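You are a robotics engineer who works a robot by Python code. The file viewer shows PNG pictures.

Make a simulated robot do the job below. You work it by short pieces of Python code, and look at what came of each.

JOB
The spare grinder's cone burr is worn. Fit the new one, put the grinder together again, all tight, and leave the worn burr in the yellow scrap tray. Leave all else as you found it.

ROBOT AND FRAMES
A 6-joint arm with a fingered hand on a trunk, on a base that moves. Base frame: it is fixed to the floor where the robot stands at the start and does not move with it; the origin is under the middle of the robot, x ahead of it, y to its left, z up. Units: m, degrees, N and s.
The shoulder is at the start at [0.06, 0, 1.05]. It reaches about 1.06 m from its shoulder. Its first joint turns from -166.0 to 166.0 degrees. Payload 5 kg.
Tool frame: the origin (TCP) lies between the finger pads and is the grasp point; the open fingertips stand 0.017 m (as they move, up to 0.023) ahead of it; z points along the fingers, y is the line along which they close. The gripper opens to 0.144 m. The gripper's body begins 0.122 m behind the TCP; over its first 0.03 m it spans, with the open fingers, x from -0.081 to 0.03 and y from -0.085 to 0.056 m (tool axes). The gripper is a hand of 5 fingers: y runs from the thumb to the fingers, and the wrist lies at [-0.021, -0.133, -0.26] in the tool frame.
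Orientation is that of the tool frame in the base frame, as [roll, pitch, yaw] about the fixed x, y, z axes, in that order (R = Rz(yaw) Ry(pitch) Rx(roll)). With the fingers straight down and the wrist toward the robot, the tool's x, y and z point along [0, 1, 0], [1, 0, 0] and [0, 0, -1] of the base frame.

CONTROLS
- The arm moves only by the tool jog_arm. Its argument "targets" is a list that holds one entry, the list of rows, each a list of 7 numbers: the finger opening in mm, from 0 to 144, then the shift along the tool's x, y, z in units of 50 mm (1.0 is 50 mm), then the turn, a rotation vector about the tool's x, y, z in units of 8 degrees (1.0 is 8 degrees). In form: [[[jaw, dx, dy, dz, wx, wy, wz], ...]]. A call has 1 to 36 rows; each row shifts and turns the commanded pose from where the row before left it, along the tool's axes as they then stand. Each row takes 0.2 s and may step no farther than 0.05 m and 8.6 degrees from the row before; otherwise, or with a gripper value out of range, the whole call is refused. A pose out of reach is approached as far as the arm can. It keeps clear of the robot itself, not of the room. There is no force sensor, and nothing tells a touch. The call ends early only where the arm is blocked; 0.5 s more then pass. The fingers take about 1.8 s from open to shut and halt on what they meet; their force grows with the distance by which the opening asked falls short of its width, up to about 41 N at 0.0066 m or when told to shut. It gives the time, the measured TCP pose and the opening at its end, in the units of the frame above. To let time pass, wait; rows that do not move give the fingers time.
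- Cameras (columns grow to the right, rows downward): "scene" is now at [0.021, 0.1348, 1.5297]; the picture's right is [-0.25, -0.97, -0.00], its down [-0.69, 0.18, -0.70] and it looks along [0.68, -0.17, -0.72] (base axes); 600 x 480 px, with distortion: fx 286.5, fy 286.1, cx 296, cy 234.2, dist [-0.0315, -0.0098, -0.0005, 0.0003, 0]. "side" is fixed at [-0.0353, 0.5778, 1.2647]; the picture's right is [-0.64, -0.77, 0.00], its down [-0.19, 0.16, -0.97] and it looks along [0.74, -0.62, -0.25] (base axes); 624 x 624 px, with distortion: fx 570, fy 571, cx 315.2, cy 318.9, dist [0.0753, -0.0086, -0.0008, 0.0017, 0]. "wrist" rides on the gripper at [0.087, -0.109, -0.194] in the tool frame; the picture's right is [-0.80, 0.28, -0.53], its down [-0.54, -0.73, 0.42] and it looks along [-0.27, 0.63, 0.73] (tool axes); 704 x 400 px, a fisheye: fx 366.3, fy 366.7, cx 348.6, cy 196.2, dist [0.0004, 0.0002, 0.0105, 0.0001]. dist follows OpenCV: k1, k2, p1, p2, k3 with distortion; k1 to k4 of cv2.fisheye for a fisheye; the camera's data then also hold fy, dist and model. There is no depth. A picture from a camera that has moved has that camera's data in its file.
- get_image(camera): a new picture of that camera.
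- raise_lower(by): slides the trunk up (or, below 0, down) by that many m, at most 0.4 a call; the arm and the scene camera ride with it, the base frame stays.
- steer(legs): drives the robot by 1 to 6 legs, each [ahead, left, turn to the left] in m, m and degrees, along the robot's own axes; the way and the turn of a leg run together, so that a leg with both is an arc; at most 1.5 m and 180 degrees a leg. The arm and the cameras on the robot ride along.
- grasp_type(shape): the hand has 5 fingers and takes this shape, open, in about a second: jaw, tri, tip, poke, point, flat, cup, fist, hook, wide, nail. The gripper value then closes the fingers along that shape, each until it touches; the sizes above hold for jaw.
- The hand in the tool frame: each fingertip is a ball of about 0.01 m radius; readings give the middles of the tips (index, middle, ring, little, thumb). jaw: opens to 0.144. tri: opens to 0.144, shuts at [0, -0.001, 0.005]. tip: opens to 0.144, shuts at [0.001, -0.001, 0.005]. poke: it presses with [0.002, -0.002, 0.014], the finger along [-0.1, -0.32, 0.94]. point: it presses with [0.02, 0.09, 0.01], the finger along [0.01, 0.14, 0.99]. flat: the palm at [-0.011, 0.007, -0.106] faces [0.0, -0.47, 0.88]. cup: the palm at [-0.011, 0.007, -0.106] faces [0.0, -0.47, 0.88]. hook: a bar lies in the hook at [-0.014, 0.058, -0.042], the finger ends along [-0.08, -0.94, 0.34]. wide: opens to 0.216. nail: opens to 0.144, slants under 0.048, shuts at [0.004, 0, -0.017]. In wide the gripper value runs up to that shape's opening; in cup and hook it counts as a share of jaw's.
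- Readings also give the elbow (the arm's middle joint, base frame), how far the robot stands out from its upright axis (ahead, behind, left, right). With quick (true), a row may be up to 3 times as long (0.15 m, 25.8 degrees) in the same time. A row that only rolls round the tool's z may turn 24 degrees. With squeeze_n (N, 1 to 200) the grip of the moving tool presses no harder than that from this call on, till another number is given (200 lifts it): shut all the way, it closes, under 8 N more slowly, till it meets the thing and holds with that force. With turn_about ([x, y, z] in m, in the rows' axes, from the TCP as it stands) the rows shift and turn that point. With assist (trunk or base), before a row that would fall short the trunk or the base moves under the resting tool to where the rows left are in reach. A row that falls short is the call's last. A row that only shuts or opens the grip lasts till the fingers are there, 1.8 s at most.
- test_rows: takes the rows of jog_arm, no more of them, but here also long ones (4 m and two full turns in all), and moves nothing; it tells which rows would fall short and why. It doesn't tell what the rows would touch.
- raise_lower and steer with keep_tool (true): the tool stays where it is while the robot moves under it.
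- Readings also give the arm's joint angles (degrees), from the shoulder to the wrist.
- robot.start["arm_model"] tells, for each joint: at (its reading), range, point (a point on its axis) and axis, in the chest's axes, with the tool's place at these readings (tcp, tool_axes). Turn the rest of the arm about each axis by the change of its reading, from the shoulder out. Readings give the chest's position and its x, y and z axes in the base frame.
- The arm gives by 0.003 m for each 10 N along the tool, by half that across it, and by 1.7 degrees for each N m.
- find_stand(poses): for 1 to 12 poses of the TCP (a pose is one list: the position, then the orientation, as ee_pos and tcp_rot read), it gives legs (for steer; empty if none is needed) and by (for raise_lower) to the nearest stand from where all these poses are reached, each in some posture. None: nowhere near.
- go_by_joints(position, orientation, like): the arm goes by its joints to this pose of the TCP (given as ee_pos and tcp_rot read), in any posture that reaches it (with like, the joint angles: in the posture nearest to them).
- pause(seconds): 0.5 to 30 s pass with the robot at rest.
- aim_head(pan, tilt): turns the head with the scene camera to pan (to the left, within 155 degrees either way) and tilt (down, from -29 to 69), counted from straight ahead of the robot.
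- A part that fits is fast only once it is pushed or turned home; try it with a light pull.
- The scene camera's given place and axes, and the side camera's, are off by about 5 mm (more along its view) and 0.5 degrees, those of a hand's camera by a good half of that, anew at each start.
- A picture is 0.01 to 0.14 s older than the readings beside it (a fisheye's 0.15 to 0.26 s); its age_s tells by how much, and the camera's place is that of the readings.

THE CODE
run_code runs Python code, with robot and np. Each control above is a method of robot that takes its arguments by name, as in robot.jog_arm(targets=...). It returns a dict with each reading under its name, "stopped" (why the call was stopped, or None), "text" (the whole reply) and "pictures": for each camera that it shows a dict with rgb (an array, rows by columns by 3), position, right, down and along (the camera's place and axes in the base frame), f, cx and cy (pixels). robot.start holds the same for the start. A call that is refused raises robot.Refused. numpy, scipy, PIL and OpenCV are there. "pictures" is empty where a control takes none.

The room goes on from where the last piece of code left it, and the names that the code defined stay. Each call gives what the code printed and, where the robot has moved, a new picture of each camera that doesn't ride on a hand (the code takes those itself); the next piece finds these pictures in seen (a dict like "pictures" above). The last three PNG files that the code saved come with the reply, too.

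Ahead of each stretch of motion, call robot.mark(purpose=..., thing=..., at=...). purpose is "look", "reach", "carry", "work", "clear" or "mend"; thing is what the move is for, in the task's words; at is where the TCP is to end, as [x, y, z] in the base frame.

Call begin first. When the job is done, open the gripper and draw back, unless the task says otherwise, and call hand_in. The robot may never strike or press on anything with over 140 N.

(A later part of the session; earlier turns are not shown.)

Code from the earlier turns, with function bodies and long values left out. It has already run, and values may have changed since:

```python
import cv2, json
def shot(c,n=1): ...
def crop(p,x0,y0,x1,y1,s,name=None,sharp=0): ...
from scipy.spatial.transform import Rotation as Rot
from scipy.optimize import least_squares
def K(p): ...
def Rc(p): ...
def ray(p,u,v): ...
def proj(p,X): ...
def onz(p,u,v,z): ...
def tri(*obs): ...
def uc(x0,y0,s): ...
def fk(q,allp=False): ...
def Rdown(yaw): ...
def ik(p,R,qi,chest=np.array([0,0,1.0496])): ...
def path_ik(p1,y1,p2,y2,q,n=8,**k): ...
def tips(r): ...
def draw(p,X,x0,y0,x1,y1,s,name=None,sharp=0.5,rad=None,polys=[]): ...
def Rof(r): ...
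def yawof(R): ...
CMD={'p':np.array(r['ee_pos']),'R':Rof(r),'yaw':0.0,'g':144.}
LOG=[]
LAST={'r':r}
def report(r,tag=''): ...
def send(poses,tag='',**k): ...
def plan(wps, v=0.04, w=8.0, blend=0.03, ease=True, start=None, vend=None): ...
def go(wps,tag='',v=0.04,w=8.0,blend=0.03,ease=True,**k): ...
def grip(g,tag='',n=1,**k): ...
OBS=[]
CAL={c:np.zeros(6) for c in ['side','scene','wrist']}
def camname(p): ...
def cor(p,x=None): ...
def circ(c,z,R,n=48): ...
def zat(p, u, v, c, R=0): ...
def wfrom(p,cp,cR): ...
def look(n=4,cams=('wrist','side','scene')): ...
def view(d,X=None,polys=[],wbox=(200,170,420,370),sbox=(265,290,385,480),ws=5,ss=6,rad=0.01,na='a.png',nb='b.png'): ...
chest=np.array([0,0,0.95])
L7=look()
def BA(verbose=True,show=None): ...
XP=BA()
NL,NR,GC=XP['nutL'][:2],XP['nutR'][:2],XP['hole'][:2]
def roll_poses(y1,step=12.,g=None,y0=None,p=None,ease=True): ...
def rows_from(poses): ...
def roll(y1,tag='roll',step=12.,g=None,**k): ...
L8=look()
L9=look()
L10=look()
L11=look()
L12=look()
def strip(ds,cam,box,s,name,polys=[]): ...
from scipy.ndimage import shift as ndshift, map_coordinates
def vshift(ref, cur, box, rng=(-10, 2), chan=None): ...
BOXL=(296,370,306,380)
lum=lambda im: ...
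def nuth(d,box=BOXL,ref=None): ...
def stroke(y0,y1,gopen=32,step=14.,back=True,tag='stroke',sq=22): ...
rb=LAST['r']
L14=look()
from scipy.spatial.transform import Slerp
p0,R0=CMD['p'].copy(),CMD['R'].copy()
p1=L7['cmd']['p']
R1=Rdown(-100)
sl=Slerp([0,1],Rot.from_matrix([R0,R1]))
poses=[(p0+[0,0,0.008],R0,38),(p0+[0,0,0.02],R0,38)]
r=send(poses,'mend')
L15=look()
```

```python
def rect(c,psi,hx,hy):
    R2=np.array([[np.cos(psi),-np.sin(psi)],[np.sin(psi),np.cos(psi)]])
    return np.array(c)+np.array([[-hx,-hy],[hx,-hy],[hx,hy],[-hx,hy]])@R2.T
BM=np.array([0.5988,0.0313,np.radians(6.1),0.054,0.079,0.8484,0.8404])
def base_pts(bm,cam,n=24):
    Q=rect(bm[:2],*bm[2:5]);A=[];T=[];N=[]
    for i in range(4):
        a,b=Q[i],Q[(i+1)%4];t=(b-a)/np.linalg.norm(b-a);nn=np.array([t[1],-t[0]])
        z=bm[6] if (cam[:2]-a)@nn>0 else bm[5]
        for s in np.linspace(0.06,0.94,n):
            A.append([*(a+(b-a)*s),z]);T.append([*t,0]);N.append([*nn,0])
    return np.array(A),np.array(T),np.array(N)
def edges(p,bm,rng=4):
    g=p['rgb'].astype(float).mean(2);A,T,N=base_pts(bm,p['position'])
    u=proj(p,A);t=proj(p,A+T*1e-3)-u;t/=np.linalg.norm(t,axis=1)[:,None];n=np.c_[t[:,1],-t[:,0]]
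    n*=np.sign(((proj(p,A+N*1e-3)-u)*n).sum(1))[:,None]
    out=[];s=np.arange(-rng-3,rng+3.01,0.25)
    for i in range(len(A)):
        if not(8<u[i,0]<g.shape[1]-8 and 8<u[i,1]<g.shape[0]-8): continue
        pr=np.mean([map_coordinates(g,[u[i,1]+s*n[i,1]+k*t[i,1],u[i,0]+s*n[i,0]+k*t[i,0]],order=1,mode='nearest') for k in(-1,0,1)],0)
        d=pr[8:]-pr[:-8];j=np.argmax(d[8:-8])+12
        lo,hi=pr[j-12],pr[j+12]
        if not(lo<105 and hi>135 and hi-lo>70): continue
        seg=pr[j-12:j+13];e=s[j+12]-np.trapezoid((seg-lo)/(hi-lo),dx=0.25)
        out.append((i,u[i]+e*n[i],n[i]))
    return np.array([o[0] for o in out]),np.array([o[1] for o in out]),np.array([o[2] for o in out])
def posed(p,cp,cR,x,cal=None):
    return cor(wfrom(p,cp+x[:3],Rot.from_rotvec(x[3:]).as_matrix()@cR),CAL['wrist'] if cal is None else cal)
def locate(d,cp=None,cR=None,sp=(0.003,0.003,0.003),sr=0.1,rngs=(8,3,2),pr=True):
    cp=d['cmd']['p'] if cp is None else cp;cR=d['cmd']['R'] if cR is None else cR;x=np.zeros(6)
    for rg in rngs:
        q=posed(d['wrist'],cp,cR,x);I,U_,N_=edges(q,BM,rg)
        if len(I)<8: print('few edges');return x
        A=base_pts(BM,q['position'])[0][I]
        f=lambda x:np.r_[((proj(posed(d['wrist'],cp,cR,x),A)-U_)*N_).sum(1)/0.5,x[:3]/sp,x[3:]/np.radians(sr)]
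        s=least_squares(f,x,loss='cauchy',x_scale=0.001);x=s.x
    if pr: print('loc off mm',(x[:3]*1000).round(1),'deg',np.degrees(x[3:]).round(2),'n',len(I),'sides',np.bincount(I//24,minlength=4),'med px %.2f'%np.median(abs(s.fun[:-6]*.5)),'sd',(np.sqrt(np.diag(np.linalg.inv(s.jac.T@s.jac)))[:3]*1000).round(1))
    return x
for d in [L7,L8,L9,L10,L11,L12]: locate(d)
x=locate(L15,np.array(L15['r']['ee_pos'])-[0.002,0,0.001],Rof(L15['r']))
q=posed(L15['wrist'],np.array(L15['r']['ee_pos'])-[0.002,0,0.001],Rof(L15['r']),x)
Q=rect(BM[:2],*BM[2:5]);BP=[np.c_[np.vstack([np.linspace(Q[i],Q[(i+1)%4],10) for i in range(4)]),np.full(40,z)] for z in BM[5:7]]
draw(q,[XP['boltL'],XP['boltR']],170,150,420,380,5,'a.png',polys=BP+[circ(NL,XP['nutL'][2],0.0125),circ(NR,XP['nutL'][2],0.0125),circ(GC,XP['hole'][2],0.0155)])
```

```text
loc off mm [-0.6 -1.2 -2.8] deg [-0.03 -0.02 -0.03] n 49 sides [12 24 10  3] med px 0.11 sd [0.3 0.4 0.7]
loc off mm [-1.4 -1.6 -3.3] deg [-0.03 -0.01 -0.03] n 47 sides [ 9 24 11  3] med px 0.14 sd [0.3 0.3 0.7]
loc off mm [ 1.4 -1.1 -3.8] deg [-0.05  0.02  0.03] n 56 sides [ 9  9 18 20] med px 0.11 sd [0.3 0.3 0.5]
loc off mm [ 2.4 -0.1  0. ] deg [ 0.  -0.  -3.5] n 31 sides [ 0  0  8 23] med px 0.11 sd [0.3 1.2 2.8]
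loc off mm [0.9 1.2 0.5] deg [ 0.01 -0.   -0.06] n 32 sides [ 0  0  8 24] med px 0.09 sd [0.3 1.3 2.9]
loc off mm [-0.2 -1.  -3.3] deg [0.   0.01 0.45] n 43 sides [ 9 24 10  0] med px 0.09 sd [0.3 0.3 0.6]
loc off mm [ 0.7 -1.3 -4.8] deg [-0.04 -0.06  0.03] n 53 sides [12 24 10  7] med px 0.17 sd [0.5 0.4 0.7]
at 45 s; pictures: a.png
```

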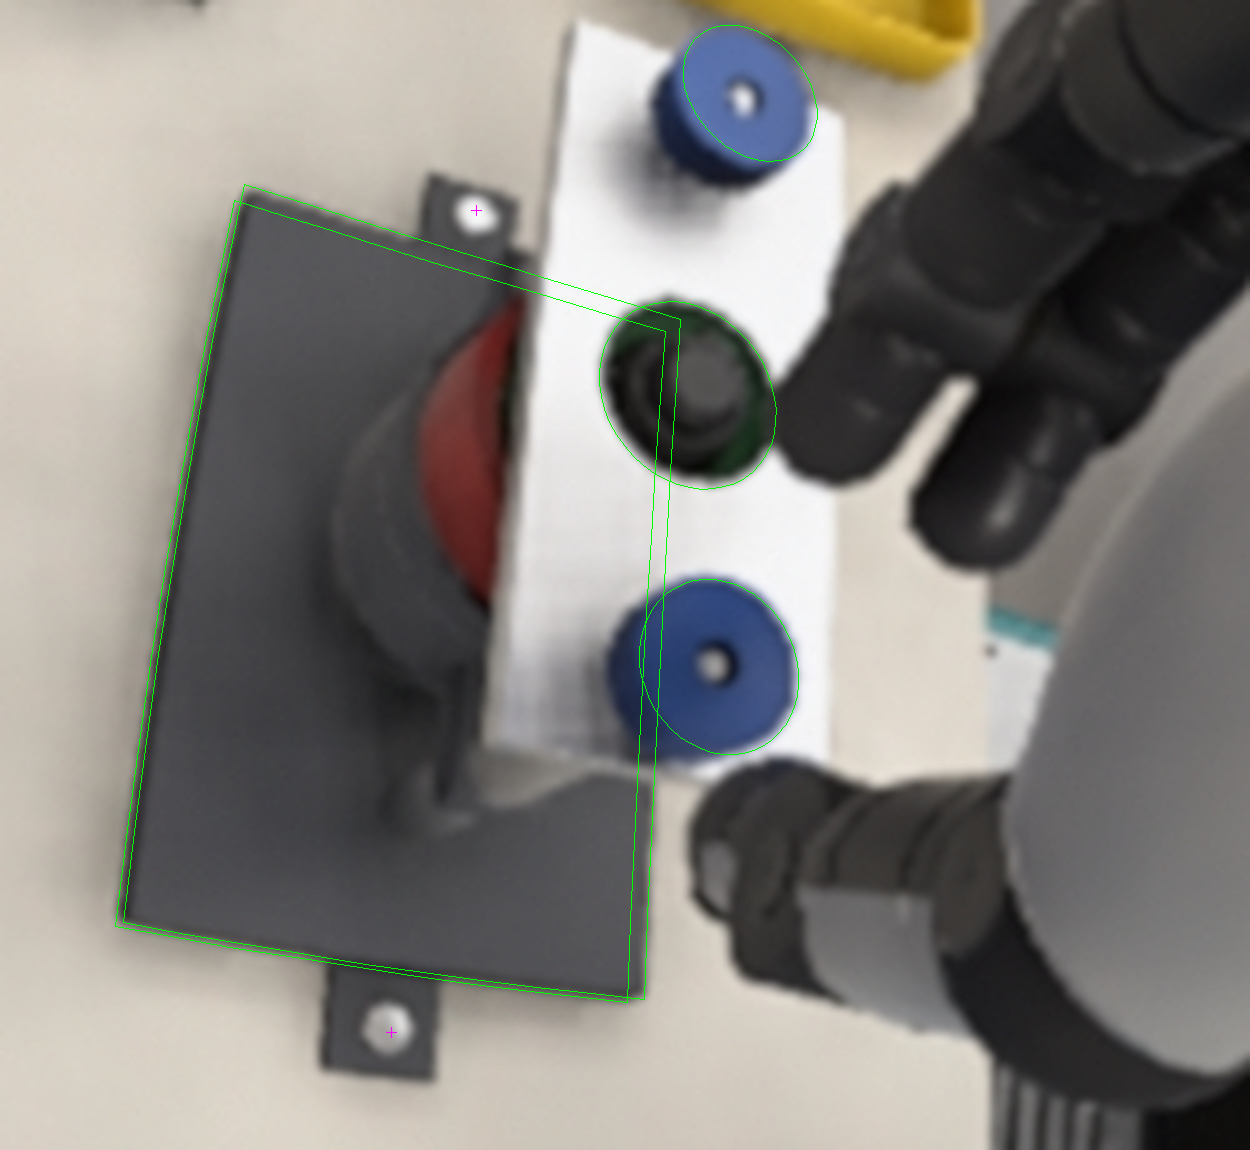

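```python
rob=lambda r:np.sign(r)*np.sqrt(np.log1p(r*r))
def jointfit(ds,sp=0.0005,sr=0.15):
    global BM
    X=np.zeros((len(ds),6));cal0=CAL['wrist'].copy();bm0=BM.copy();cal=cal0.copy()
    for it in range(2):
        E=[]
        for d,x in zip(ds,X):
            q=posed(d['wrist'],d['cmd']['p'],d['cmd']['R'],x,cal);E.append((q['position'],*edges(q,BM,4)))
        def f(z):
            bm,c,X=z[:7],z[7:13],z[13:].reshape(-1,6);res=[]
            for d,x,(cp,I,U_,N_) in zip(ds,X,E):
                res.append(rob(((proj(posed(d['wrist'],d['cmd']['p'],d['cmd']['R'],x,c),base_pts(bm,cp)[0][I])-U_)*N_).sum(1)/0.5))
                res.append(np.r_[x[:3]/sp,x[3:]/np.radians(sr)])
            res.append((bm-bm0)/[0.002,0.002,0.01,0.002,0.002,0.0003,0.001]);res.append((c-cal0)/np.r_[[np.radians(0.08)]*3,[0.0005]*3])
            return np.concatenate(res)
        s=least_squares(f,np.r_[BM,cal,X.ravel()],x_scale=0.001);BM=s.x[:7];cal=s.x[7:13];X=s.x[13:].reshape(-1,6)
    print('BM',BM,np.degrees(BM[2]),'cal',np.degrees(cal[:3]).round(2),(cal[3:]*1000).round(1))
    for x in X: print((x[:3]*1000).round(1),np.degrees(x[3:]).round(2))
    return cal
def locate(d,cp=None,cR=None,sp=(0.002,0.002,0.001),sr=0.12,rngs=(7,3,2),pr=True):
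    cp=d['cmd']['p'] if cp is None else cp;cR=d['cmd']['R'] if cR is None else cR;x=np.zeros(6)
    for rg in rngs:
        q=posed(d['wrist'],cp,cR,x);I,U_,N_=edges(q,BM,rg)
        if len(I)<8: print('few edges');return x
        A=base_pts(BM,q['position'])[0][I]
        f=lambda x:np.r_[rob(((proj(posed(d['wrist'],cp,cR,x),A)-U_)*N_).sum(1)/(0.5 if rg<4 else 1.5)),x[:3]/sp,x[3:]/np.radians(sr)]
        s=least_squares(f,x,x_scale=0.001);x=s.x
    if pr: print('loc off mm',(x[:3]*1000).round(1),'deg',np.degrees(x[3:]).round(2),'sides',np.bincount(I//24,minlength=4),'med px %.2f'%np.median(abs(s.fun[:-6]*.5)),'sd',(np.sqrt(np.diag(np.linalg.inv(s.jac.T@s.jac)))[:3]*1000).round(1))
    return x
cal=jointfit([L7,L9,L11,L12])
CAL['wrist']=cal
for d in [L7,L8,L9,L10,L11,L12]: locate(d)
cp=np.array(L15['r']['ee_pos'])-[0.002,0,0.0015]
x=locate(L15,cp,Rof(L15['r']),sp=(0.003,0.003,0.002))
print(cp+x[:3])
```

```text
BM [0.5984 0.0306 0.1053 0.0547 0.0797 0.8484 0.8402] 6.033640123381912 cal [ 0.04 -0.06 -0.02] [-0.2 -0.8  3.4]
[-0.  -0.1  0.2] [-0.08 -0.02 -0.06]
[-0.4 -0.4 -0.2] [-0.05  0.1  -0.04]
[-0.   0.5  0.2] [ 0.13  0.02 -0.13]
[ 0.5 -0.  -0.2] [ 0.05 -0.07  0.24]
loc off mm [ 0.  -0.2  0.3] deg [-0.03 -0.02 -0.05] sides [12 24 10  3] med px 0.08 sd [0.4 0.4 0.5]
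loc off mm [-0.7 -0.7 -0.3] deg [-0.05 -0.02 -0.07] sides [ 9 24 10  3] med px 0.12 sd [0.3 0.3 0.5]
loc off mm [-0.6 -0.5 -0.3] deg [-0.01  0.01 -0.01] sides [ 9  9 18 20] med px 0.10 sd [0.3 0.3 0.4]
loc off mm [-1.4  1.2  0.1] deg [ 0.02  0.02 -0.09] sides [ 0  0  7 21] med px 0.77 sd [0.4 0.6 1. ]
loc off mm [-0.1  1.   0.1] deg [ 0.02  0.   -0.1 ] sides [ 0  0  8 24] med px 0.09 sd [0.3 0.6 1. ]
loc off mm [ 0.7  0.1 -0.3] deg [0.03 0.01 0.17] sides [ 9 24 10  0] med px 0.11 sd [0.3 0.3 0.6]
loc off mm [ 1.5 -0.4 -0.8] deg [-0.02 -0.05  0.04] sides [12 24 10  7] med px 0.11 sd [0.4 0.4 0.5]
[0.5883 0.0789 1.0088]
at 45 s; pictures: none, as the robot has not moved
```

```python
CMD['p']=cp+x[:3];CMD['R']=Rot.from_rotvec(x[3:]).as_matrix()@Rof(L15['r']);CMD['yaw']=-103.
GC=np.array([0.5986,0.0309]);NL=np.array([0.5937,0.0783]);NR=np.array([0.6036,-0.0166])
def retime(pf,qs,step=12.,jmax=15.,L=None,n=60):
    # pf(s)->(p,yaw), s in 0..1 ; gives s values with joint steps limited
    S=np.linspace(0,1,n+1);q=np.array(qs,float);Q=[];Y=[]
    for s in S:
        p,y=pf(s);q,e=ik(p,Rdown(y),q,chest=chest);Q.append(q);Y.append(y)
        if e>2e-3: print('IK far',s,y,e)
    c=np.r_[0,np.cumsum(np.maximum(abs(np.diff(Q,axis=0)).max(1)/jmax,abs(np.diff(Y))/step))]
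    m=int(np.ceil(c[-1]+1));sp=np.ones(m)
    if m>2: sp[0]=sp[-1]=0.5
    return np.interp(np.cumsum(sp)/sp.sum()*c[-1],c,S),Q[-1]
QN={}
def roll_poses(y1,step=12.,g=None,y0=None,p=None,jmax=15.):
    y0=CMD['yaw'] if y0 is None else y0;g=CMD['g'] if g is None else g;p=np.array(CMD['p'] if p is None else p,float)
    q,e=path_ik(p,0,p,y0,[0,-5,0,112,-12,42,-8],n=6,chest=chest)
    S,_=retime(lambda s:(p,y0+(y1-y0)*s),q,step,jmax,n=max(4,int(abs(y1-y0)/5)))
    return [(p,Rdown(y0+(y1-y0)*s),g) for s in S]
print(len(roll_poses(100,y0=-100,p=[*NL,0.982])))
robot.mark(purpose='reach',thing='left blue nut',at=[*NL,0.982])
r=go([([*NL,1.0],-100,36),([*NL,0.982],-100,36)],'down',v=0.01)
L16=look();locate(L16);print(nuth(L16))
view(L16,polys=[circ(NL,XP['nutL'][2]+0.0015,0.0125)],sbox=None,rad=0.009)
```

```text
20
down t 46.6 pos [0.5937, 0.0775, 0.9832] yaw -100.2 err mm [ 0.  -0.8  1.2] deg [-0.1  0.3 -0.2] w 34.6 tips [[12.3, 28.1, 6.1], [-12.7, 27.0, 5.3], [0.2, -28.5, 4.6]] q [-21.6, 21.3, 0.0, 77.2, -76.6, 126.9, 75.9] 
loc off mm [-2.8 -1.  -0.3] deg [-0.02  0.03 -0.13] sides [ 9 24 11  0] med px 0.13 sd [0.3 0.3 0.5]
rise mm: 0.45 (0.68), 1.08 (0.99)
at 47 s; pictures: scene, side, a.png
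```

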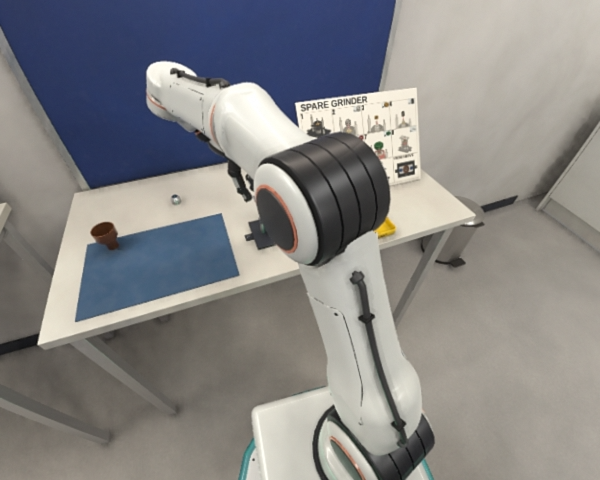

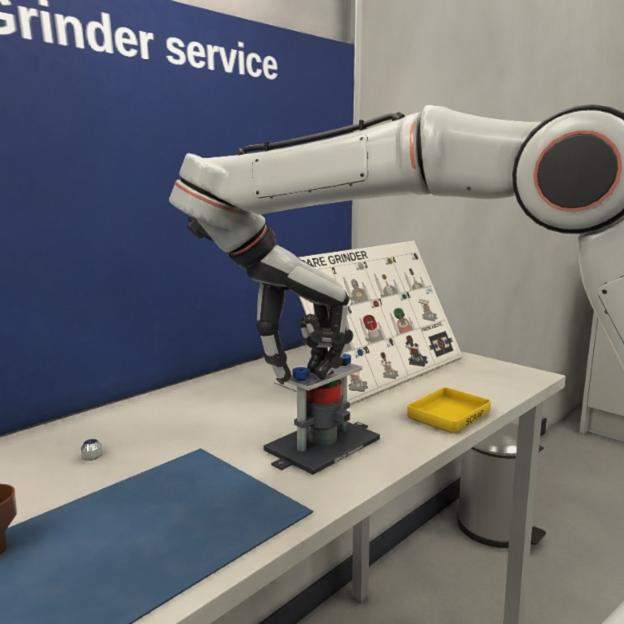

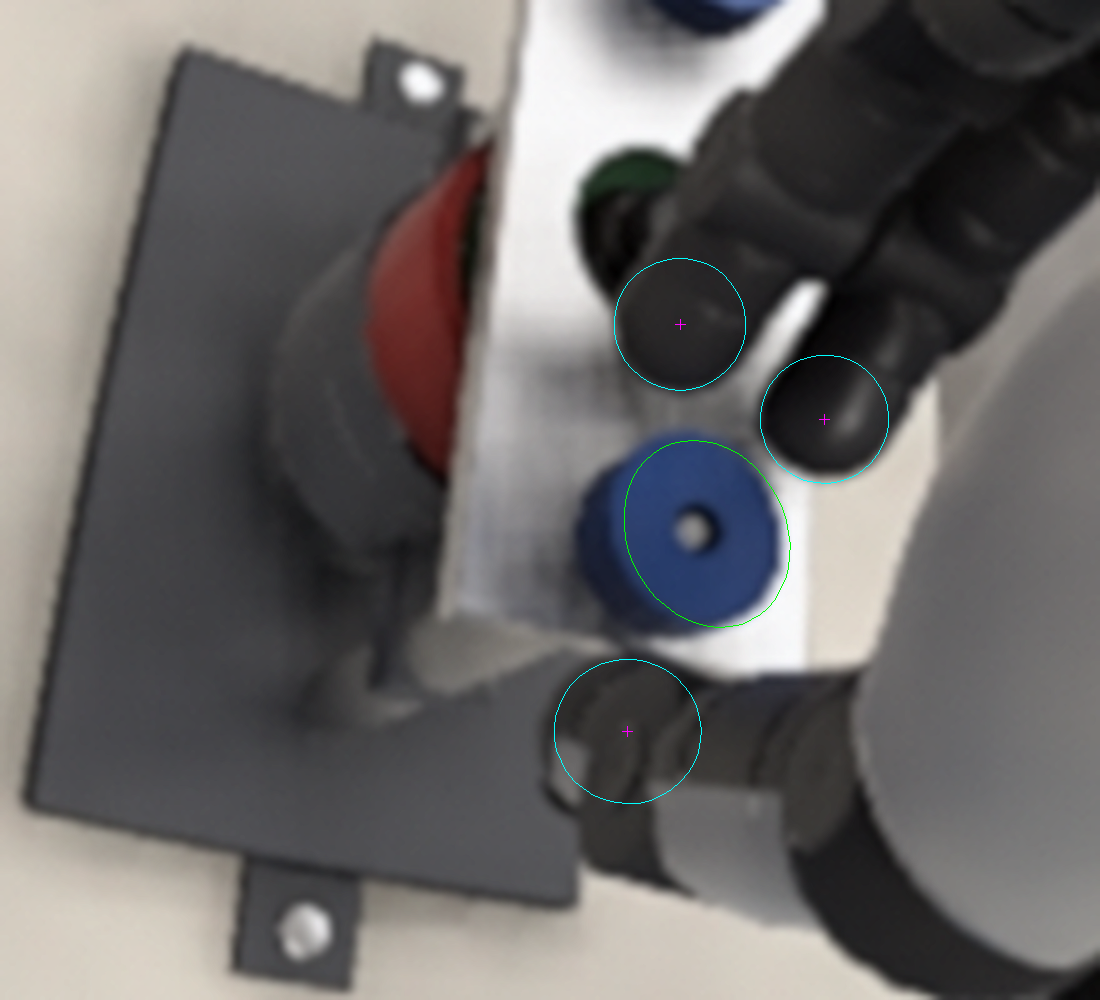

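```python
for t,c,rr in LOG: print(t,rr['time_s'],rr['chest position'],rr['chest axes'][2],rr['chest axes'][0],rr['robot x, y, heading'])
d=look(2,('wrist',));locate(d);print(d['wrist']['given'],d['wrist']['position'],L16['wrist']['given'])
```

```text
hover 4.4 [0.0002, 0.0006, 1.0493] [0.0006, 0.0004, 1.0] [1.0, 0.0001, -0.0006] [-0.0016, 0.0006, -0.2]
down 5.5 [0.0002, 0.0006, 1.0493] [0.0007, 0.0004, 1.0] [1.0, 0.0, -0.0007] [-0.0016, 0.0006, -0.2]
close 7.0 [0.0002, 0.0005, 1.0493] [0.0007, 0.0004, 1.0] [1.0, 0.0, -0.0007] [-0.0016, 0.0006, -0.2]
try 7.7 [0.0002, 0.0005, 1.0493] [0.0007, 0.0004, 1.0] [1.0, 0.0, -0.0007] [-0.0016, 0.0006, -0.2]
lift 9.4 [0.0002, 0.0005, 1.0493] [0.0007, 0.0004, 1.0] [1.0, 0.0, -0.0007] [-0.0016, 0.0006, -0.2]
carry 13.3 [0.0006, 0.0019, 1.0492] [0.0011, 0.0018, 1.0] [1.0, 0.0001, -0.0011] [-0.0016, 0.0006, -0.2]
set 16.7 [0.0005, 0.001, 0.9502] [0.0008, 0.0016, 1.0] [1.0, 0.0, -0.0008] [-0.0016, 0.0006, -0.2]
open 18.4 [0.0007, 0.0012, 0.95] [0.0011, 0.0018, 1.0] [1.0, 0.0, -0.0011] [-0.0016, 0.0006, -0.2]
toNL 22.2 [0.0003, -0.0001, 0.9496] [0.0011, 0.0009, 1.0] [1.0, 0.0, -0.0011] [-0.0016, 0.0006, -0.2]
down 23.1 [0.0002, -0.0001, 0.9496] [0.001, 0.0008, 1.0] [1.0, 0.0, -0.001] [-0.0016, 0.0006, -0.2]
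close 24.6 [0.0001, -0.0002, 0.9496] [0.001, 0.0008, 1.0] [1.0, 0.0001, -0.001] [-0.0016, 0.0006, -0.2]
roll 27.2 [-0.0004, -0.0005, 0.9499] [0.0001, 0.0004, 1.0] [1.0, 0.0, -0.0001] [-0.0017, 0.0006, -0.2]
roll 29.5 [0.0014, -0.0003, 0.9503] [0.0008, 0.0001, 1.0] [1.0, -0.0002, -0.0008] [-0.0016, 0.0006, -0.2]
open 31.8 [0.0016, -0.0001, 0.9503] [0.001, 0.0004, 1.0] [1.0, 0.0, -0.001] [-0.0016, 0.0006, -0.2]
back 35.0 [0.0014, 0.0002, 0.9496] [0.001, 0.0008, 1.0] [1.0, 0.0001, -0.001] [-0.0016, 0.0006, -0.2]
stroke 43.3 [0.0048, 0.0001, 0.9496] [0.0039, 0.0004, 1.0] [1.0, -0.0008, -0.0039] [0.0012, 0.0003, 0.4]
mend 45.2 [0.0033, 0.0018, 0.9498] [0.0012, 0.0009, 1.0] [1.0, 0.0004, -0.0012] [0.0018, 0.0036, 0.0]
down 46.6 [0.0032, 0.0019, 0.9497] [0.0011, 0.0009, 1.0] [1.0, 0.0003, -0.0011] [0.0018, 0.0036, 0.0]
loc off mm [-2.7 -1.  -0.3] deg [-0.02  0.03 -0.13] sides [ 9 24 12  0] med px 0.15 sd [0.3 0.3 0.5]
[0.7005 0.1689 1.1746] [0.6983 0.1705 1.176 ] [0.7005 0.1689 1.1746]
at 47 s; pictures: none, as the robot has not moved
```

```python
Rn=Rot.from_rotvec(np.radians([0,0.4,-0.15])).as_matrix()@CMD['R']
x=locate(L16,CMD['p'],Rn)
CMD['p']=CMD['p']+x[:3]*0.9;CMD['R']=Rn
ZN=0.9818
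r=send([(np.r_[NL,ZN],Rdown(-100),36)],'centre')
robot.mark(purpose='work',thing='left blue nut',at=[*NL,ZN])
def turn(y1,tag='turn',sq=22,step=12.):
    poses=([(CMD['p'].copy(),CMD['R'].copy(),0)] if CMD['g']>0 else [])+roll_poses(y1,step,0);CMD['yaw']=y1
    return send(poses,tag,squeeze_n=sq)
def swing(y1,g=36,tag='swing',z=None):
    p=CMD['p'].copy()
    poses=[(p,CMD['R'].copy(),g)]
    if z is not None: p=np.r_[p[:2],z];poses+=[(p,CMD['R'].copy(),g)]
    poses+=roll_poses(y1,12.,g,p=p);CMD['yaw']=y1
    return send(poses,tag)
r=turn(100)
L17=look();locate(L17)
r=swing(-100)
L18=look();locate(L18);print(nuth(L18))
view(L18,polys=[circ(NL,XP['nutL'][2]+0.002,0.0125)],sbox=None,rad=0.009)
strip([L7,L12,L16,L18],'side',(288,360,316,390),12,'b.png',[circ(NL,XP['nutL'][2],0.0125)])
```

```text
loc off mm [-1.8 -0.9 -0. ] deg [-0.02  0.02 -0.09] sides [ 9 24 11  0] med px 0.11 sd [0.3 0.3 0.5]
centre t 47.1 pos [0.5963, 0.0783, 0.9836] yaw -100.2 err mm [2.6 0.  1.8] deg [-0.3 -0.  -0.2] w 34.6 tips [[12.3, 28.1, 6.1], [-12.7, 27.0, 5.3], [0.2, -28.5, 4.6]] q [-21.8, 21.3, 0.0, 77.2, -76.6, 126.6, 76.5] 
turn t 52.3 pos [0.5977, 0.0761, 0.9826] yaw 99.9 err mm [ 4.  -2.2  0.8] deg [-0.2 -0.8 -0.1] w 15.0 tips [[12.9, 17.4, 6.3], [-13.6, 14.4, 4.6], [1.5, -20.6, 4.0]] q [5.1, 21.5, 0.0, 76.7, -0.9, 111.9, -144.0] 
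loc off mm [3.7 0.2 0. ] deg [ 0.01 -0.03 -0.07] sides [ 0  0  8 24] med px 0.09 sd [0.3 0.6 1. ]
swing t 57.8 pos [0.5985, 0.079, 0.9835] yaw -99.9 err mm [4.8 0.7 1.7] deg [-0.3 -0.9  0.1] w 36.0 tips [[12.7, 27.8, 6.3], [-11.4, 28.0, 6.3], [0.2, -30.1, 3.9]] q [-21.8, 20.9, 0.0, 77.5, -76.0, 125.6, 77.1] 
loc off mm [ 2.8 -0.1  0.9] deg [-0.04 -0.03  0.07] sides [ 9 24 13  0] med px 0.11 sd [0.3 0.3 0.6]
rise mm: 1.35 (0.80), 1.71 (0.99)
at 58 s; pictures: scene, side, a.png, b.png
```

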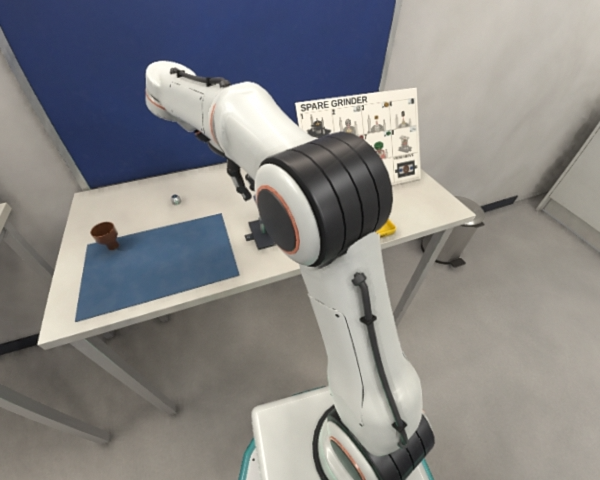

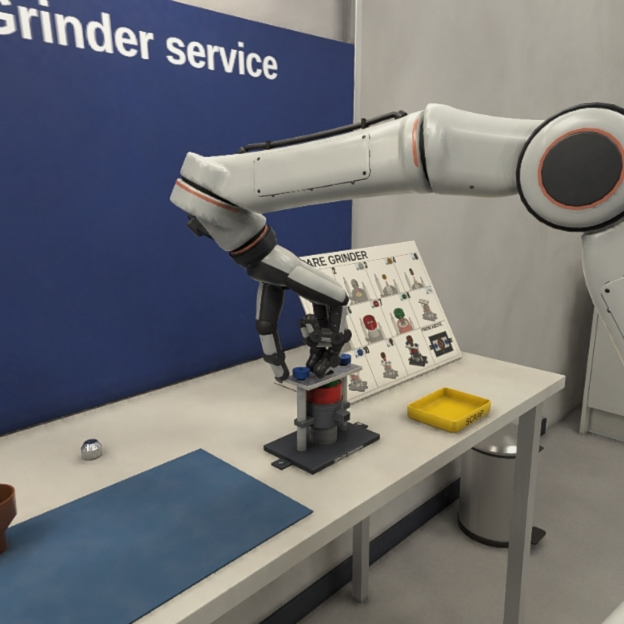

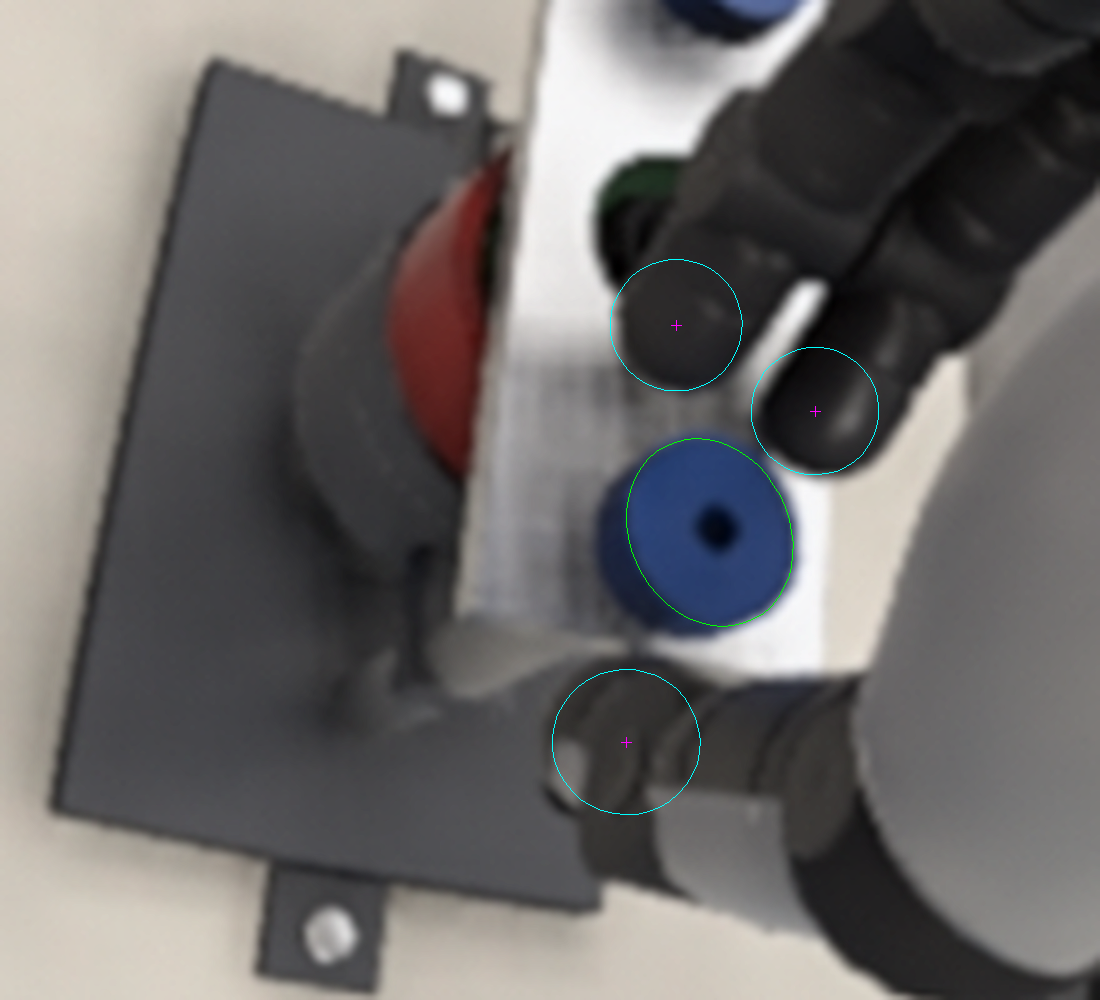

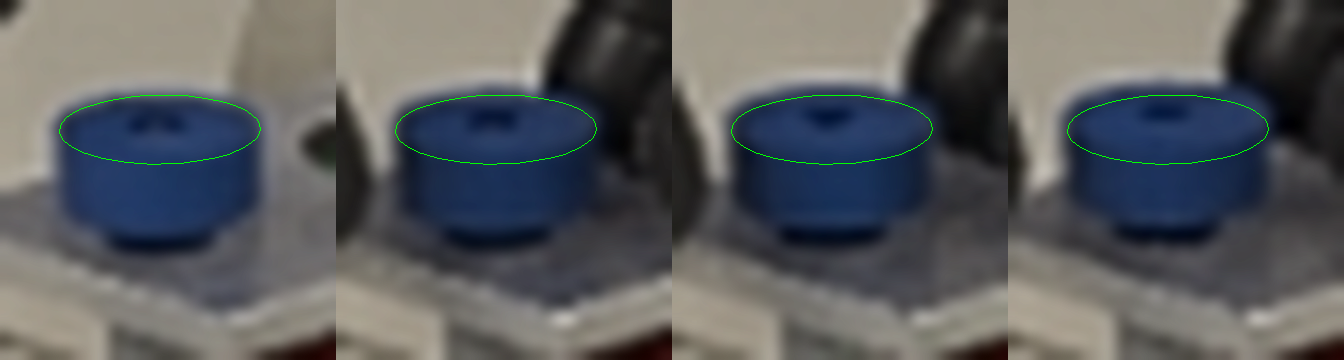

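```python
CMD['R']=Rot.from_rotvec(np.radians([0,-0.35,0])).as_matrix()@CMD['R'];CMD['p']=CMD['p']+[0.0014,0,0.0003]
def imshift(a,b,box):
    x0,y0,x1,y1=box
    A=cv2.GaussianBlur(a['rgb'].astype(np.float32).mean(2),(0,0),0.8)[y0:y1,x0:x1];B=cv2.GaussianBlur(b['rgb'].astype(np.float32).mean(2),(0,0),0.8)[y0:y1,x0:x1]
    M=np.eye(2,3,dtype=np.float32)
    try: c,M=cv2.findTransformECC(A,B,M,cv2.MOTION_TRANSLATION,(3,100,1e-6),None,1)
    except Exception as e: return np.array([np.nan,np.nan])
    return M[:,2].round(2)
def turn_at(c,z,y1,tag='turn',sq=22,step=12.):
    p=np.r_[c,z];y0=CMD['yaw']
    poses=[]
    if np.linalg.norm(p-CMD['p'])>1e-6 or not np.allclose(CMD['R'],Rdown(y0)): poses+=[(p,Rdown(y0),CMD['g'])]
    if CMD['g']>0: poses+=[(p,Rdown(y0),0)]
    poses+=roll_poses(y1,step,0,p=p);CMD['yaw']=y1
    return send(poses,tag,squeeze_n=sq)
def pulltest(dz=0.003,box=(290,290,335,365)):
    a=look(3,('wrist','side'));send([(CMD['p']+[0,0,dz],CMD['R'],0)],'pull');b=look(3,('wrist','side'))
    X=np.r_[GC,0.9637];exp=proj(cor(b['wrist']),X)[0]-proj(cor(a['wrist']),X)[0]
    print('background shift px',imshift(a['wrist'],b['wrist'],(205,240,300,330)),'plate',imshift(a['wrist'],b['wrist'],(280,310,330,372)),'free would be',exp.round(2),'nut in hand',imshift(a['wrist'],b['wrist'],(330,263,355,287)))
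    return a,b
ZN=0.9822
r=turn_at(NL,ZN,105)
a,b=pulltest()
strip([a,b],'wrist',(230,230,380,380),5,'a.png')
```

```text
turn t 63.7 pos [0.5966, 0.0771, 0.9841] yaw 105.2 err mm [ 2.9 -1.2  1.9] deg [ 0.1 -0.2  0.2] w 14.5 tips [[11.8, 16.6, 6.7], [-13.1, 15.0, 4.7], [1.7, -19.7, 4.8]] q [4.5, 23.6, 0.0, 73.7, -4.7, 117.4, -149.9] 
pull t 64.1 pos [0.5967, 0.077, 0.9843] yaw 105.2 err mm [ 3.  -1.3 -0.9] deg [-0.  -0.   0.2] w 15.5 tips [[12.0, 17.1, 6.1], [-12.1, 15.5, 3.8], [1.7, -19.7, 4.8]] q [4.5, 23.8, 0.0, 73.3, -5.0, 117.9, -149.8] 
background shift px [0.41 0.63] plate [-0.22  0.1 ] free would be [-1.99  0.43] nut in hand [-0.08  0.67]
at 64 s; pictures: scene, side, a.png
```

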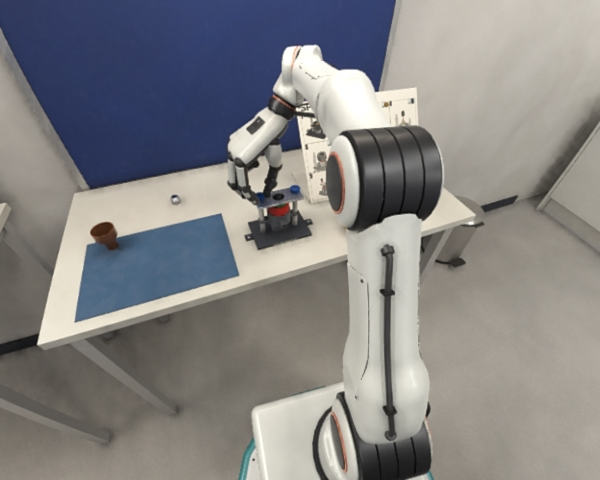

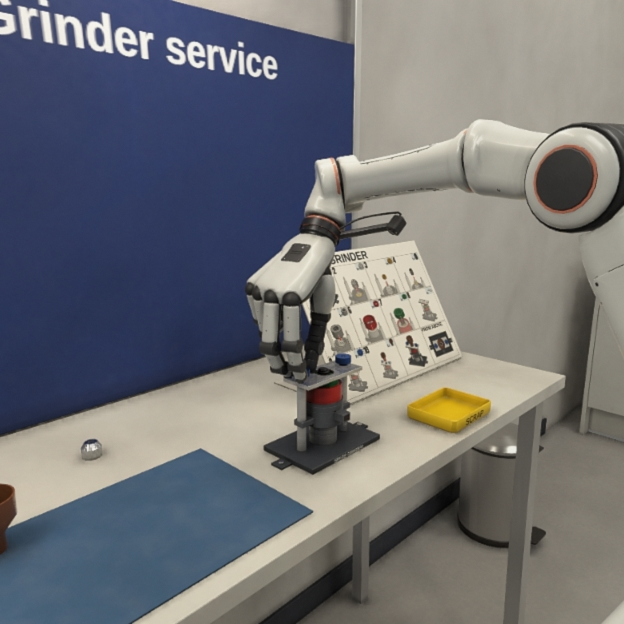

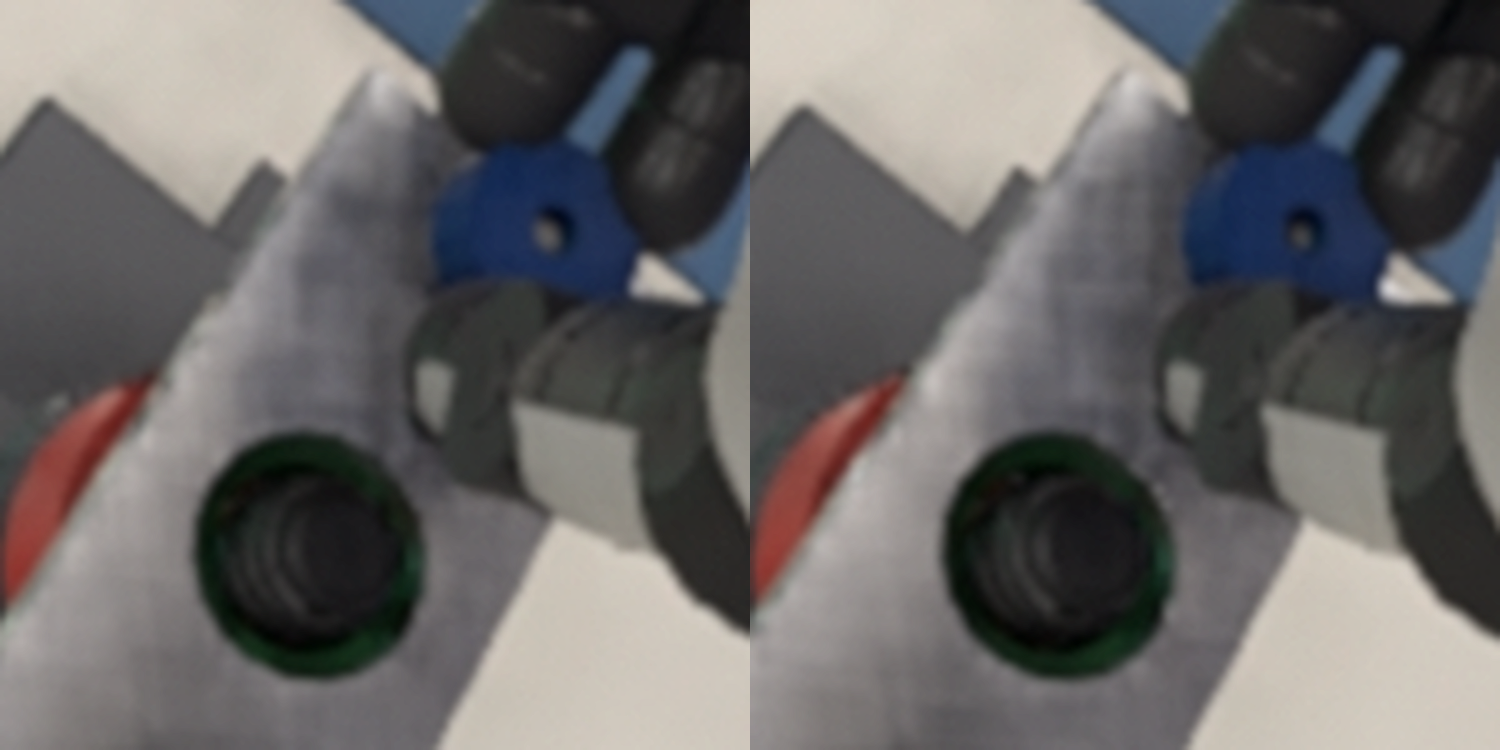

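```python
def pulltest(dz=0.003):
    a=look(3,('wrist','side'));send([(CMD['p']+[0,0,dz],CMD['R'],0)],'pull');b=look(3,('wrist','side'))
    X=np.r_[CMD['p'][:2],0.9637];exp=proj(cor(b['wrist']),X)[0]-proj(cor(a['wrist']),X)[0]
    s=imshift(a['wrist'],b['wrist'],(255,240,315,330));fr=s@exp/(exp@exp)
    print('plate shift',s,'free would be',exp.round(2),'share %.2f'%fr,'dz read %.1f'%(1000*(b['r']['ee_pos'][2]-a['r']['ee_pos'][2])))
    return a,b,fr
TOT={'L':805}
for i in range(3):
    ZN+=0.0006
    r=swing(-110,z=ZN)
    d=look(3,('wrist','side'));locate(d);print(nuth(d))
    r=turn_at(NL,ZN,105);TOT['L']+=215
    a,b,fr=pulltest()
    if not fr<0.55: break
print(TOT)
strip([a,b],'wrist',(230,230,380,380),5,'a.png')
strip([L7,L18,d],'side',(288,360,316,390),12,'b.png',[circ(NL,XP['nutL'][2],0.0125)])
```

```text
swing t 70.2 pos [0.5966, 0.0794, 0.9846] yaw -109.9 err mm [2.9 1.1 1.8] deg [-0.4 -0.4  0.1] w 36.1 tips [[12.7, 28.0, 5.2], [-12.3, 28.0, 5.7], [0.1, -28.7, 3.4]] q [-20.9, 24.8, 0.0, 72.0, -80.4, 136.4, 76.9] 
loc off mm [0.1 0.5 1. ] deg [-0.03 -0.02 -0.01] sides [10 21  9  0] med px 0.11 sd [0.3 0.3 0.5]
rise mm: 1.50 (0.82), 2.52 (0.98)
turn t 76.3 pos [0.5953, 0.0786, 0.9851] yaw 105.0 err mm [1.6 0.3 2.3] deg [-0.1 -0.4 -0. ] w 12.3 tips [[13.1, 15.3, 6.0], [-13.5, 13.5, 6.2], [1.7, -21.3, 4.3]] q [4.5, 23.3, 0.0, 73.9, -4.5, 117.1, -149.5] 
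pull t 76.8 pos [0.5954, 0.0788, 0.9856] yaw 104.9 err mm [ 1.7  0.5 -0.2] deg [-0.  -0.2 -0.1] w 12.3 tips [[13.1, 15.3, 6.0], [-12.3, 13.9, 5.7], [1.7, -21.3, 4.3]] q [4.5, 23.4, 0.0, 73.6, -4.7, 117.5, -149.4] 
plate shift [-0.15  0.5 ] free would be [-2.14  1.02] share 0.15 dz read 0.5
swing t 82.9 pos [0.5959, 0.0788, 0.9854] yaw -109.8 err mm [2.2 0.5 2. ] deg [-0.4 -0.3  0.2] w 38.4 tips [[11.9, 27.8, 5.4], [-11.9, 28.7, 5.7], [-0.2, -30.5, 4.1]] q [-20.8, 24.8, 0.0, 71.9, -80.5, 136.7, 76.6] 
loc off mm [0.3 0.1 0.7] deg [-0.01 -0.01  0.08] sides [11 22  9  0] med px 0.10 sd [0.3 0.3 0.5]
rise mm: 2.19 (0.75), 3.06 (0.98)
turn t 88.8 pos [0.5982, 0.0775, 0.9847] yaw 105.5 err mm [ 4.5 -0.8  1.3] deg [-0.1 -0.9  0.5] w 14.7 tips [[13.0, 17.6, 5.3], [-12.2, 14.5, 5.9], [0.8, -20.4, 4.1]] q [4.5, 23.4, 0.0, 73.6, -4.6, 117.2, -150.0] 
pull t 89.3 pos [0.5969, 0.0776, 0.9876] yaw 105.3 err mm [ 3.2 -0.7  1.2] deg [-0.1 -0.4  0.3] w 14.7 tips [[13.0, 17.6, 5.3], [-11.9, 16.5, 6.2], [0.8, -20.4, 4.1]] q [4.4, 23.5, 0.0, 73.3, -5.0, 117.8, -149.9] 
plate shift [-0.26 -0.21] free would be [-2.13  1.02] share 0.06 dz read 2.9
swing t 95.4 pos [0.5954, 0.0788, 0.9853] yaw -110.1 err mm [1.7 0.5 1.3] deg [-0.4  0.1 -0.1] w 37.7 tips [[11.7, 27.4, 6.7], [-11.7, 27.8, 4.8], [0.1, -30.6, 4.2]] q [-20.7, 25.1, 0.0, 71.3, -81.0, 137.5, 75.8] 
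loc off mm [-0.1  0.1  0.5] deg [ 0.   -0.    0.16] sides [10 23 13  0] med px 0.15 sd [0.3 0.3 0.5]
rise mm: 2.73 (0.78), 3.33 (0.99)
turn t 101.5 pos [0.5956, 0.0773, 0.9853] yaw 105.5 err mm [ 1.9 -1.   1.3] deg [ 0.1 -0.2  0.5] w 15.3 tips [[11.9, 16.1, 5.5], [-13.0, 15.5, 5.6], [0.9, -20.5, 3.6]] q [4.5, 23.6, 0.0, 73.3, -5.1, 118.2, -150.2] 
pull t 102.0 pos [0.5963, 0.0781, 0.9883] yaw 105.3 err mm [ 2.6 -0.2  1.3] deg [-0.  -0.   0.3] w 15.2 tips [[11.9, 16.1, 5.5], [-13.0, 15.5, 5.6], [0.9, -20.5, 3.6]] q [4.4, 23.7, 0.0, 72.8, -5.4, 118.8, -150.1] 
plate shift [0.32 0.07] free would be [-2.13  1.01] share -0.11 dz read 3.0
{'L': 1450}
at 102 s; pictures: scene, side, a.png, b.png
```

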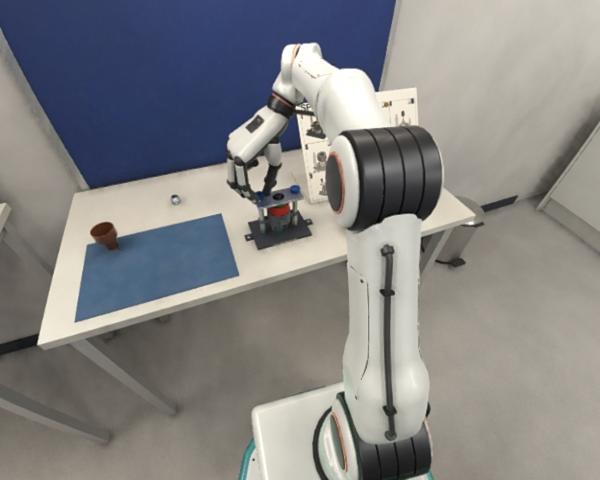

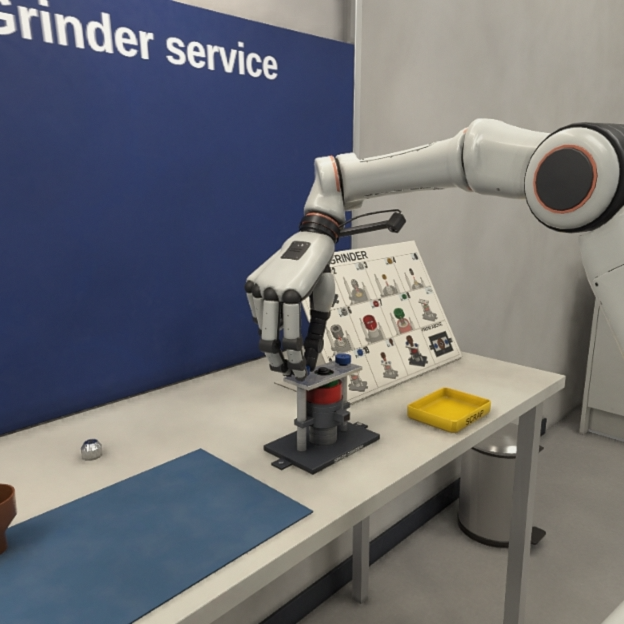

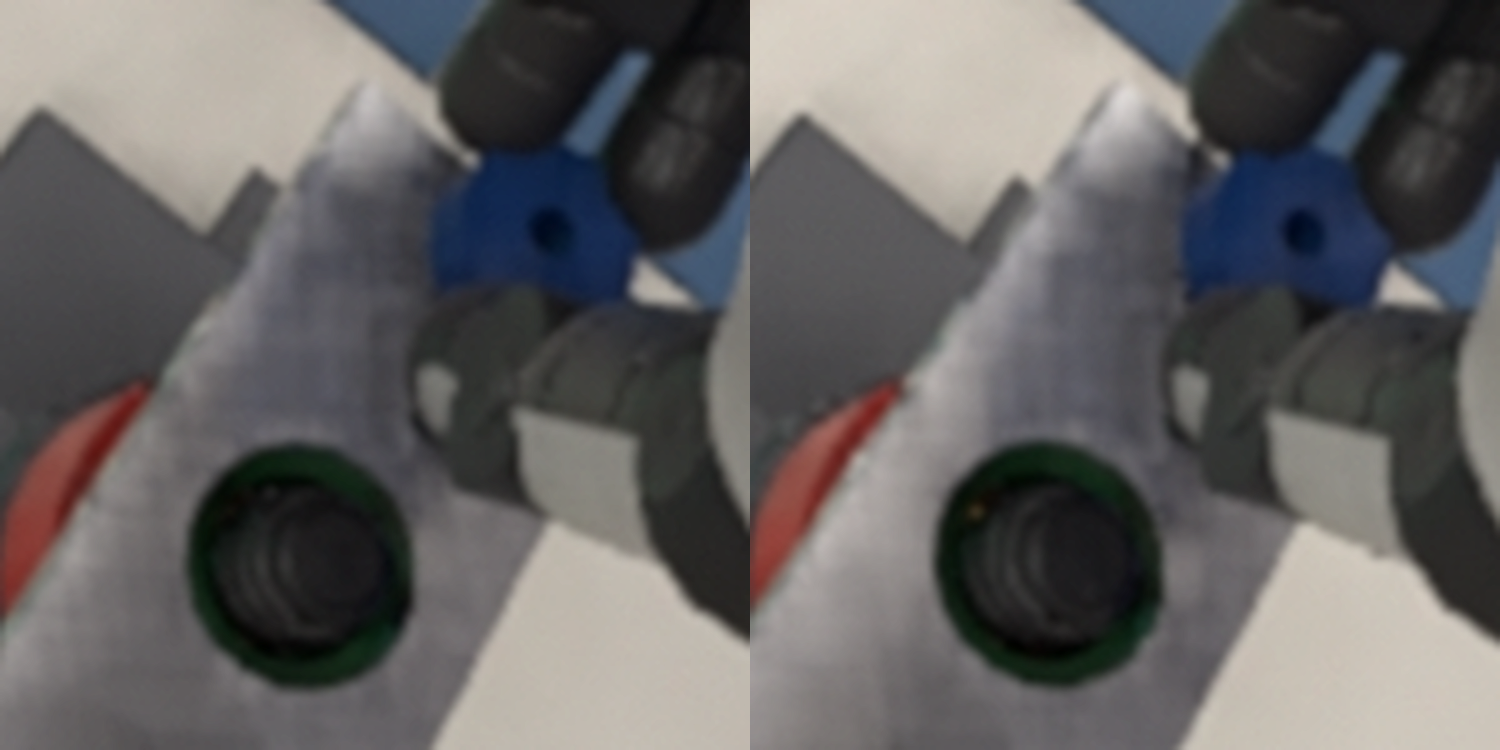

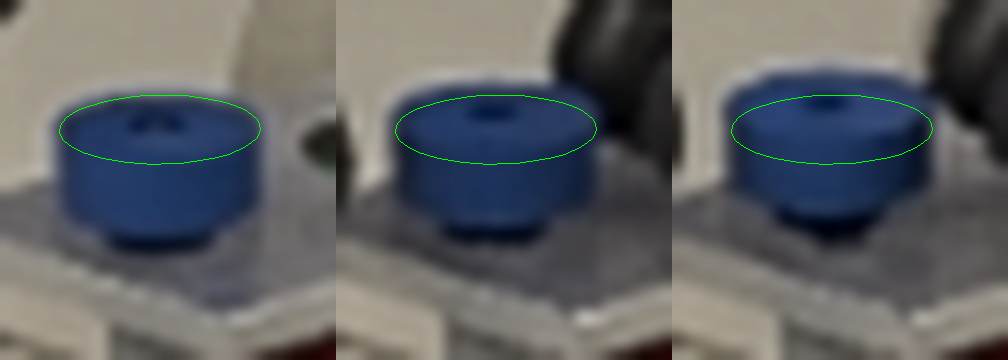

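```python
prs=[(OBS[i],OBS[i+1]) for i in range(len(OBS)-1) if abs(OBS[i+1]['cmd']['p'][2]-OBS[i]['cmd']['p'][2]-0.003)<1e-6 and OBS[i]['cmd']['g']==0]
for a_,b_ in prs:
    print('fingers',imshift(a_['side'],b_['side'],(262,330,305,372))*1.5,'hand',imshift(a_['side'],b_['side'],(245,245,300,300))*1.5,'forearm',imshift(a_['side'],b_['side'],(310,150,400,205))*1.5)
strip([a,b],'side',(260,335,335,395),10,'a.png')
```

```text
Traceback (most recent call last):
  File "code29", line 2, in <module>
    prs=[(OBS[i],OBS[i+1]) for i in range(len(OBS)-1) if abs(OBS[i+1]['cmd']['p'][2]-OBS[i]['cmd']['p'][2]-0.003)<1e-6 and OBS[i]['cmd']['g']==0]
                                                             ~~~~~~~~^^^^^^^
KeyError: 'cmd'
at 102 s; pictures: none, as the robot has not moved
```

```python
O2=[o for o in OBS if 'cmd' in o]
prs=[(O2[i],O2[i+1]) for i in range(len(O2)-1) if abs(O2[i+1]['cmd']['p'][2]-O2[i]['cmd']['p'][2]-0.003)<1e-6 and O2[i]['cmd']['g']==0]
for a_,b_ in prs:
    print('fingers',imshift(a_['side'],b_['side'],(262,330,305,372))*1.5,'hand',imshift(a_['side'],b_['side'],(245,245,300,300))*1.5,'forearm',imshift(a_['side'],b_['side'],(310,150,400,205))*1.5)
strip([a,b],'side',(260,335,335,395),10,'a.png')
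```

```text
fingers [-0.165 -0.27 ] hand [-0.585 -0.12 ] forearm [-1.335  0.135]
fingers [ 0.06 -0.3 ] hand [-0.645 -0.225] forearm [-1.095  0.135]
fingers [ 0.135 -1.44 ] hand [-0.18  -1.425] forearm [-0.69  -1.215]
fingers [-0.33 -1.02] hand [-0.78  -0.945] forearm [-2.085 -0.315]
at 102 s; pictures: a.png
```

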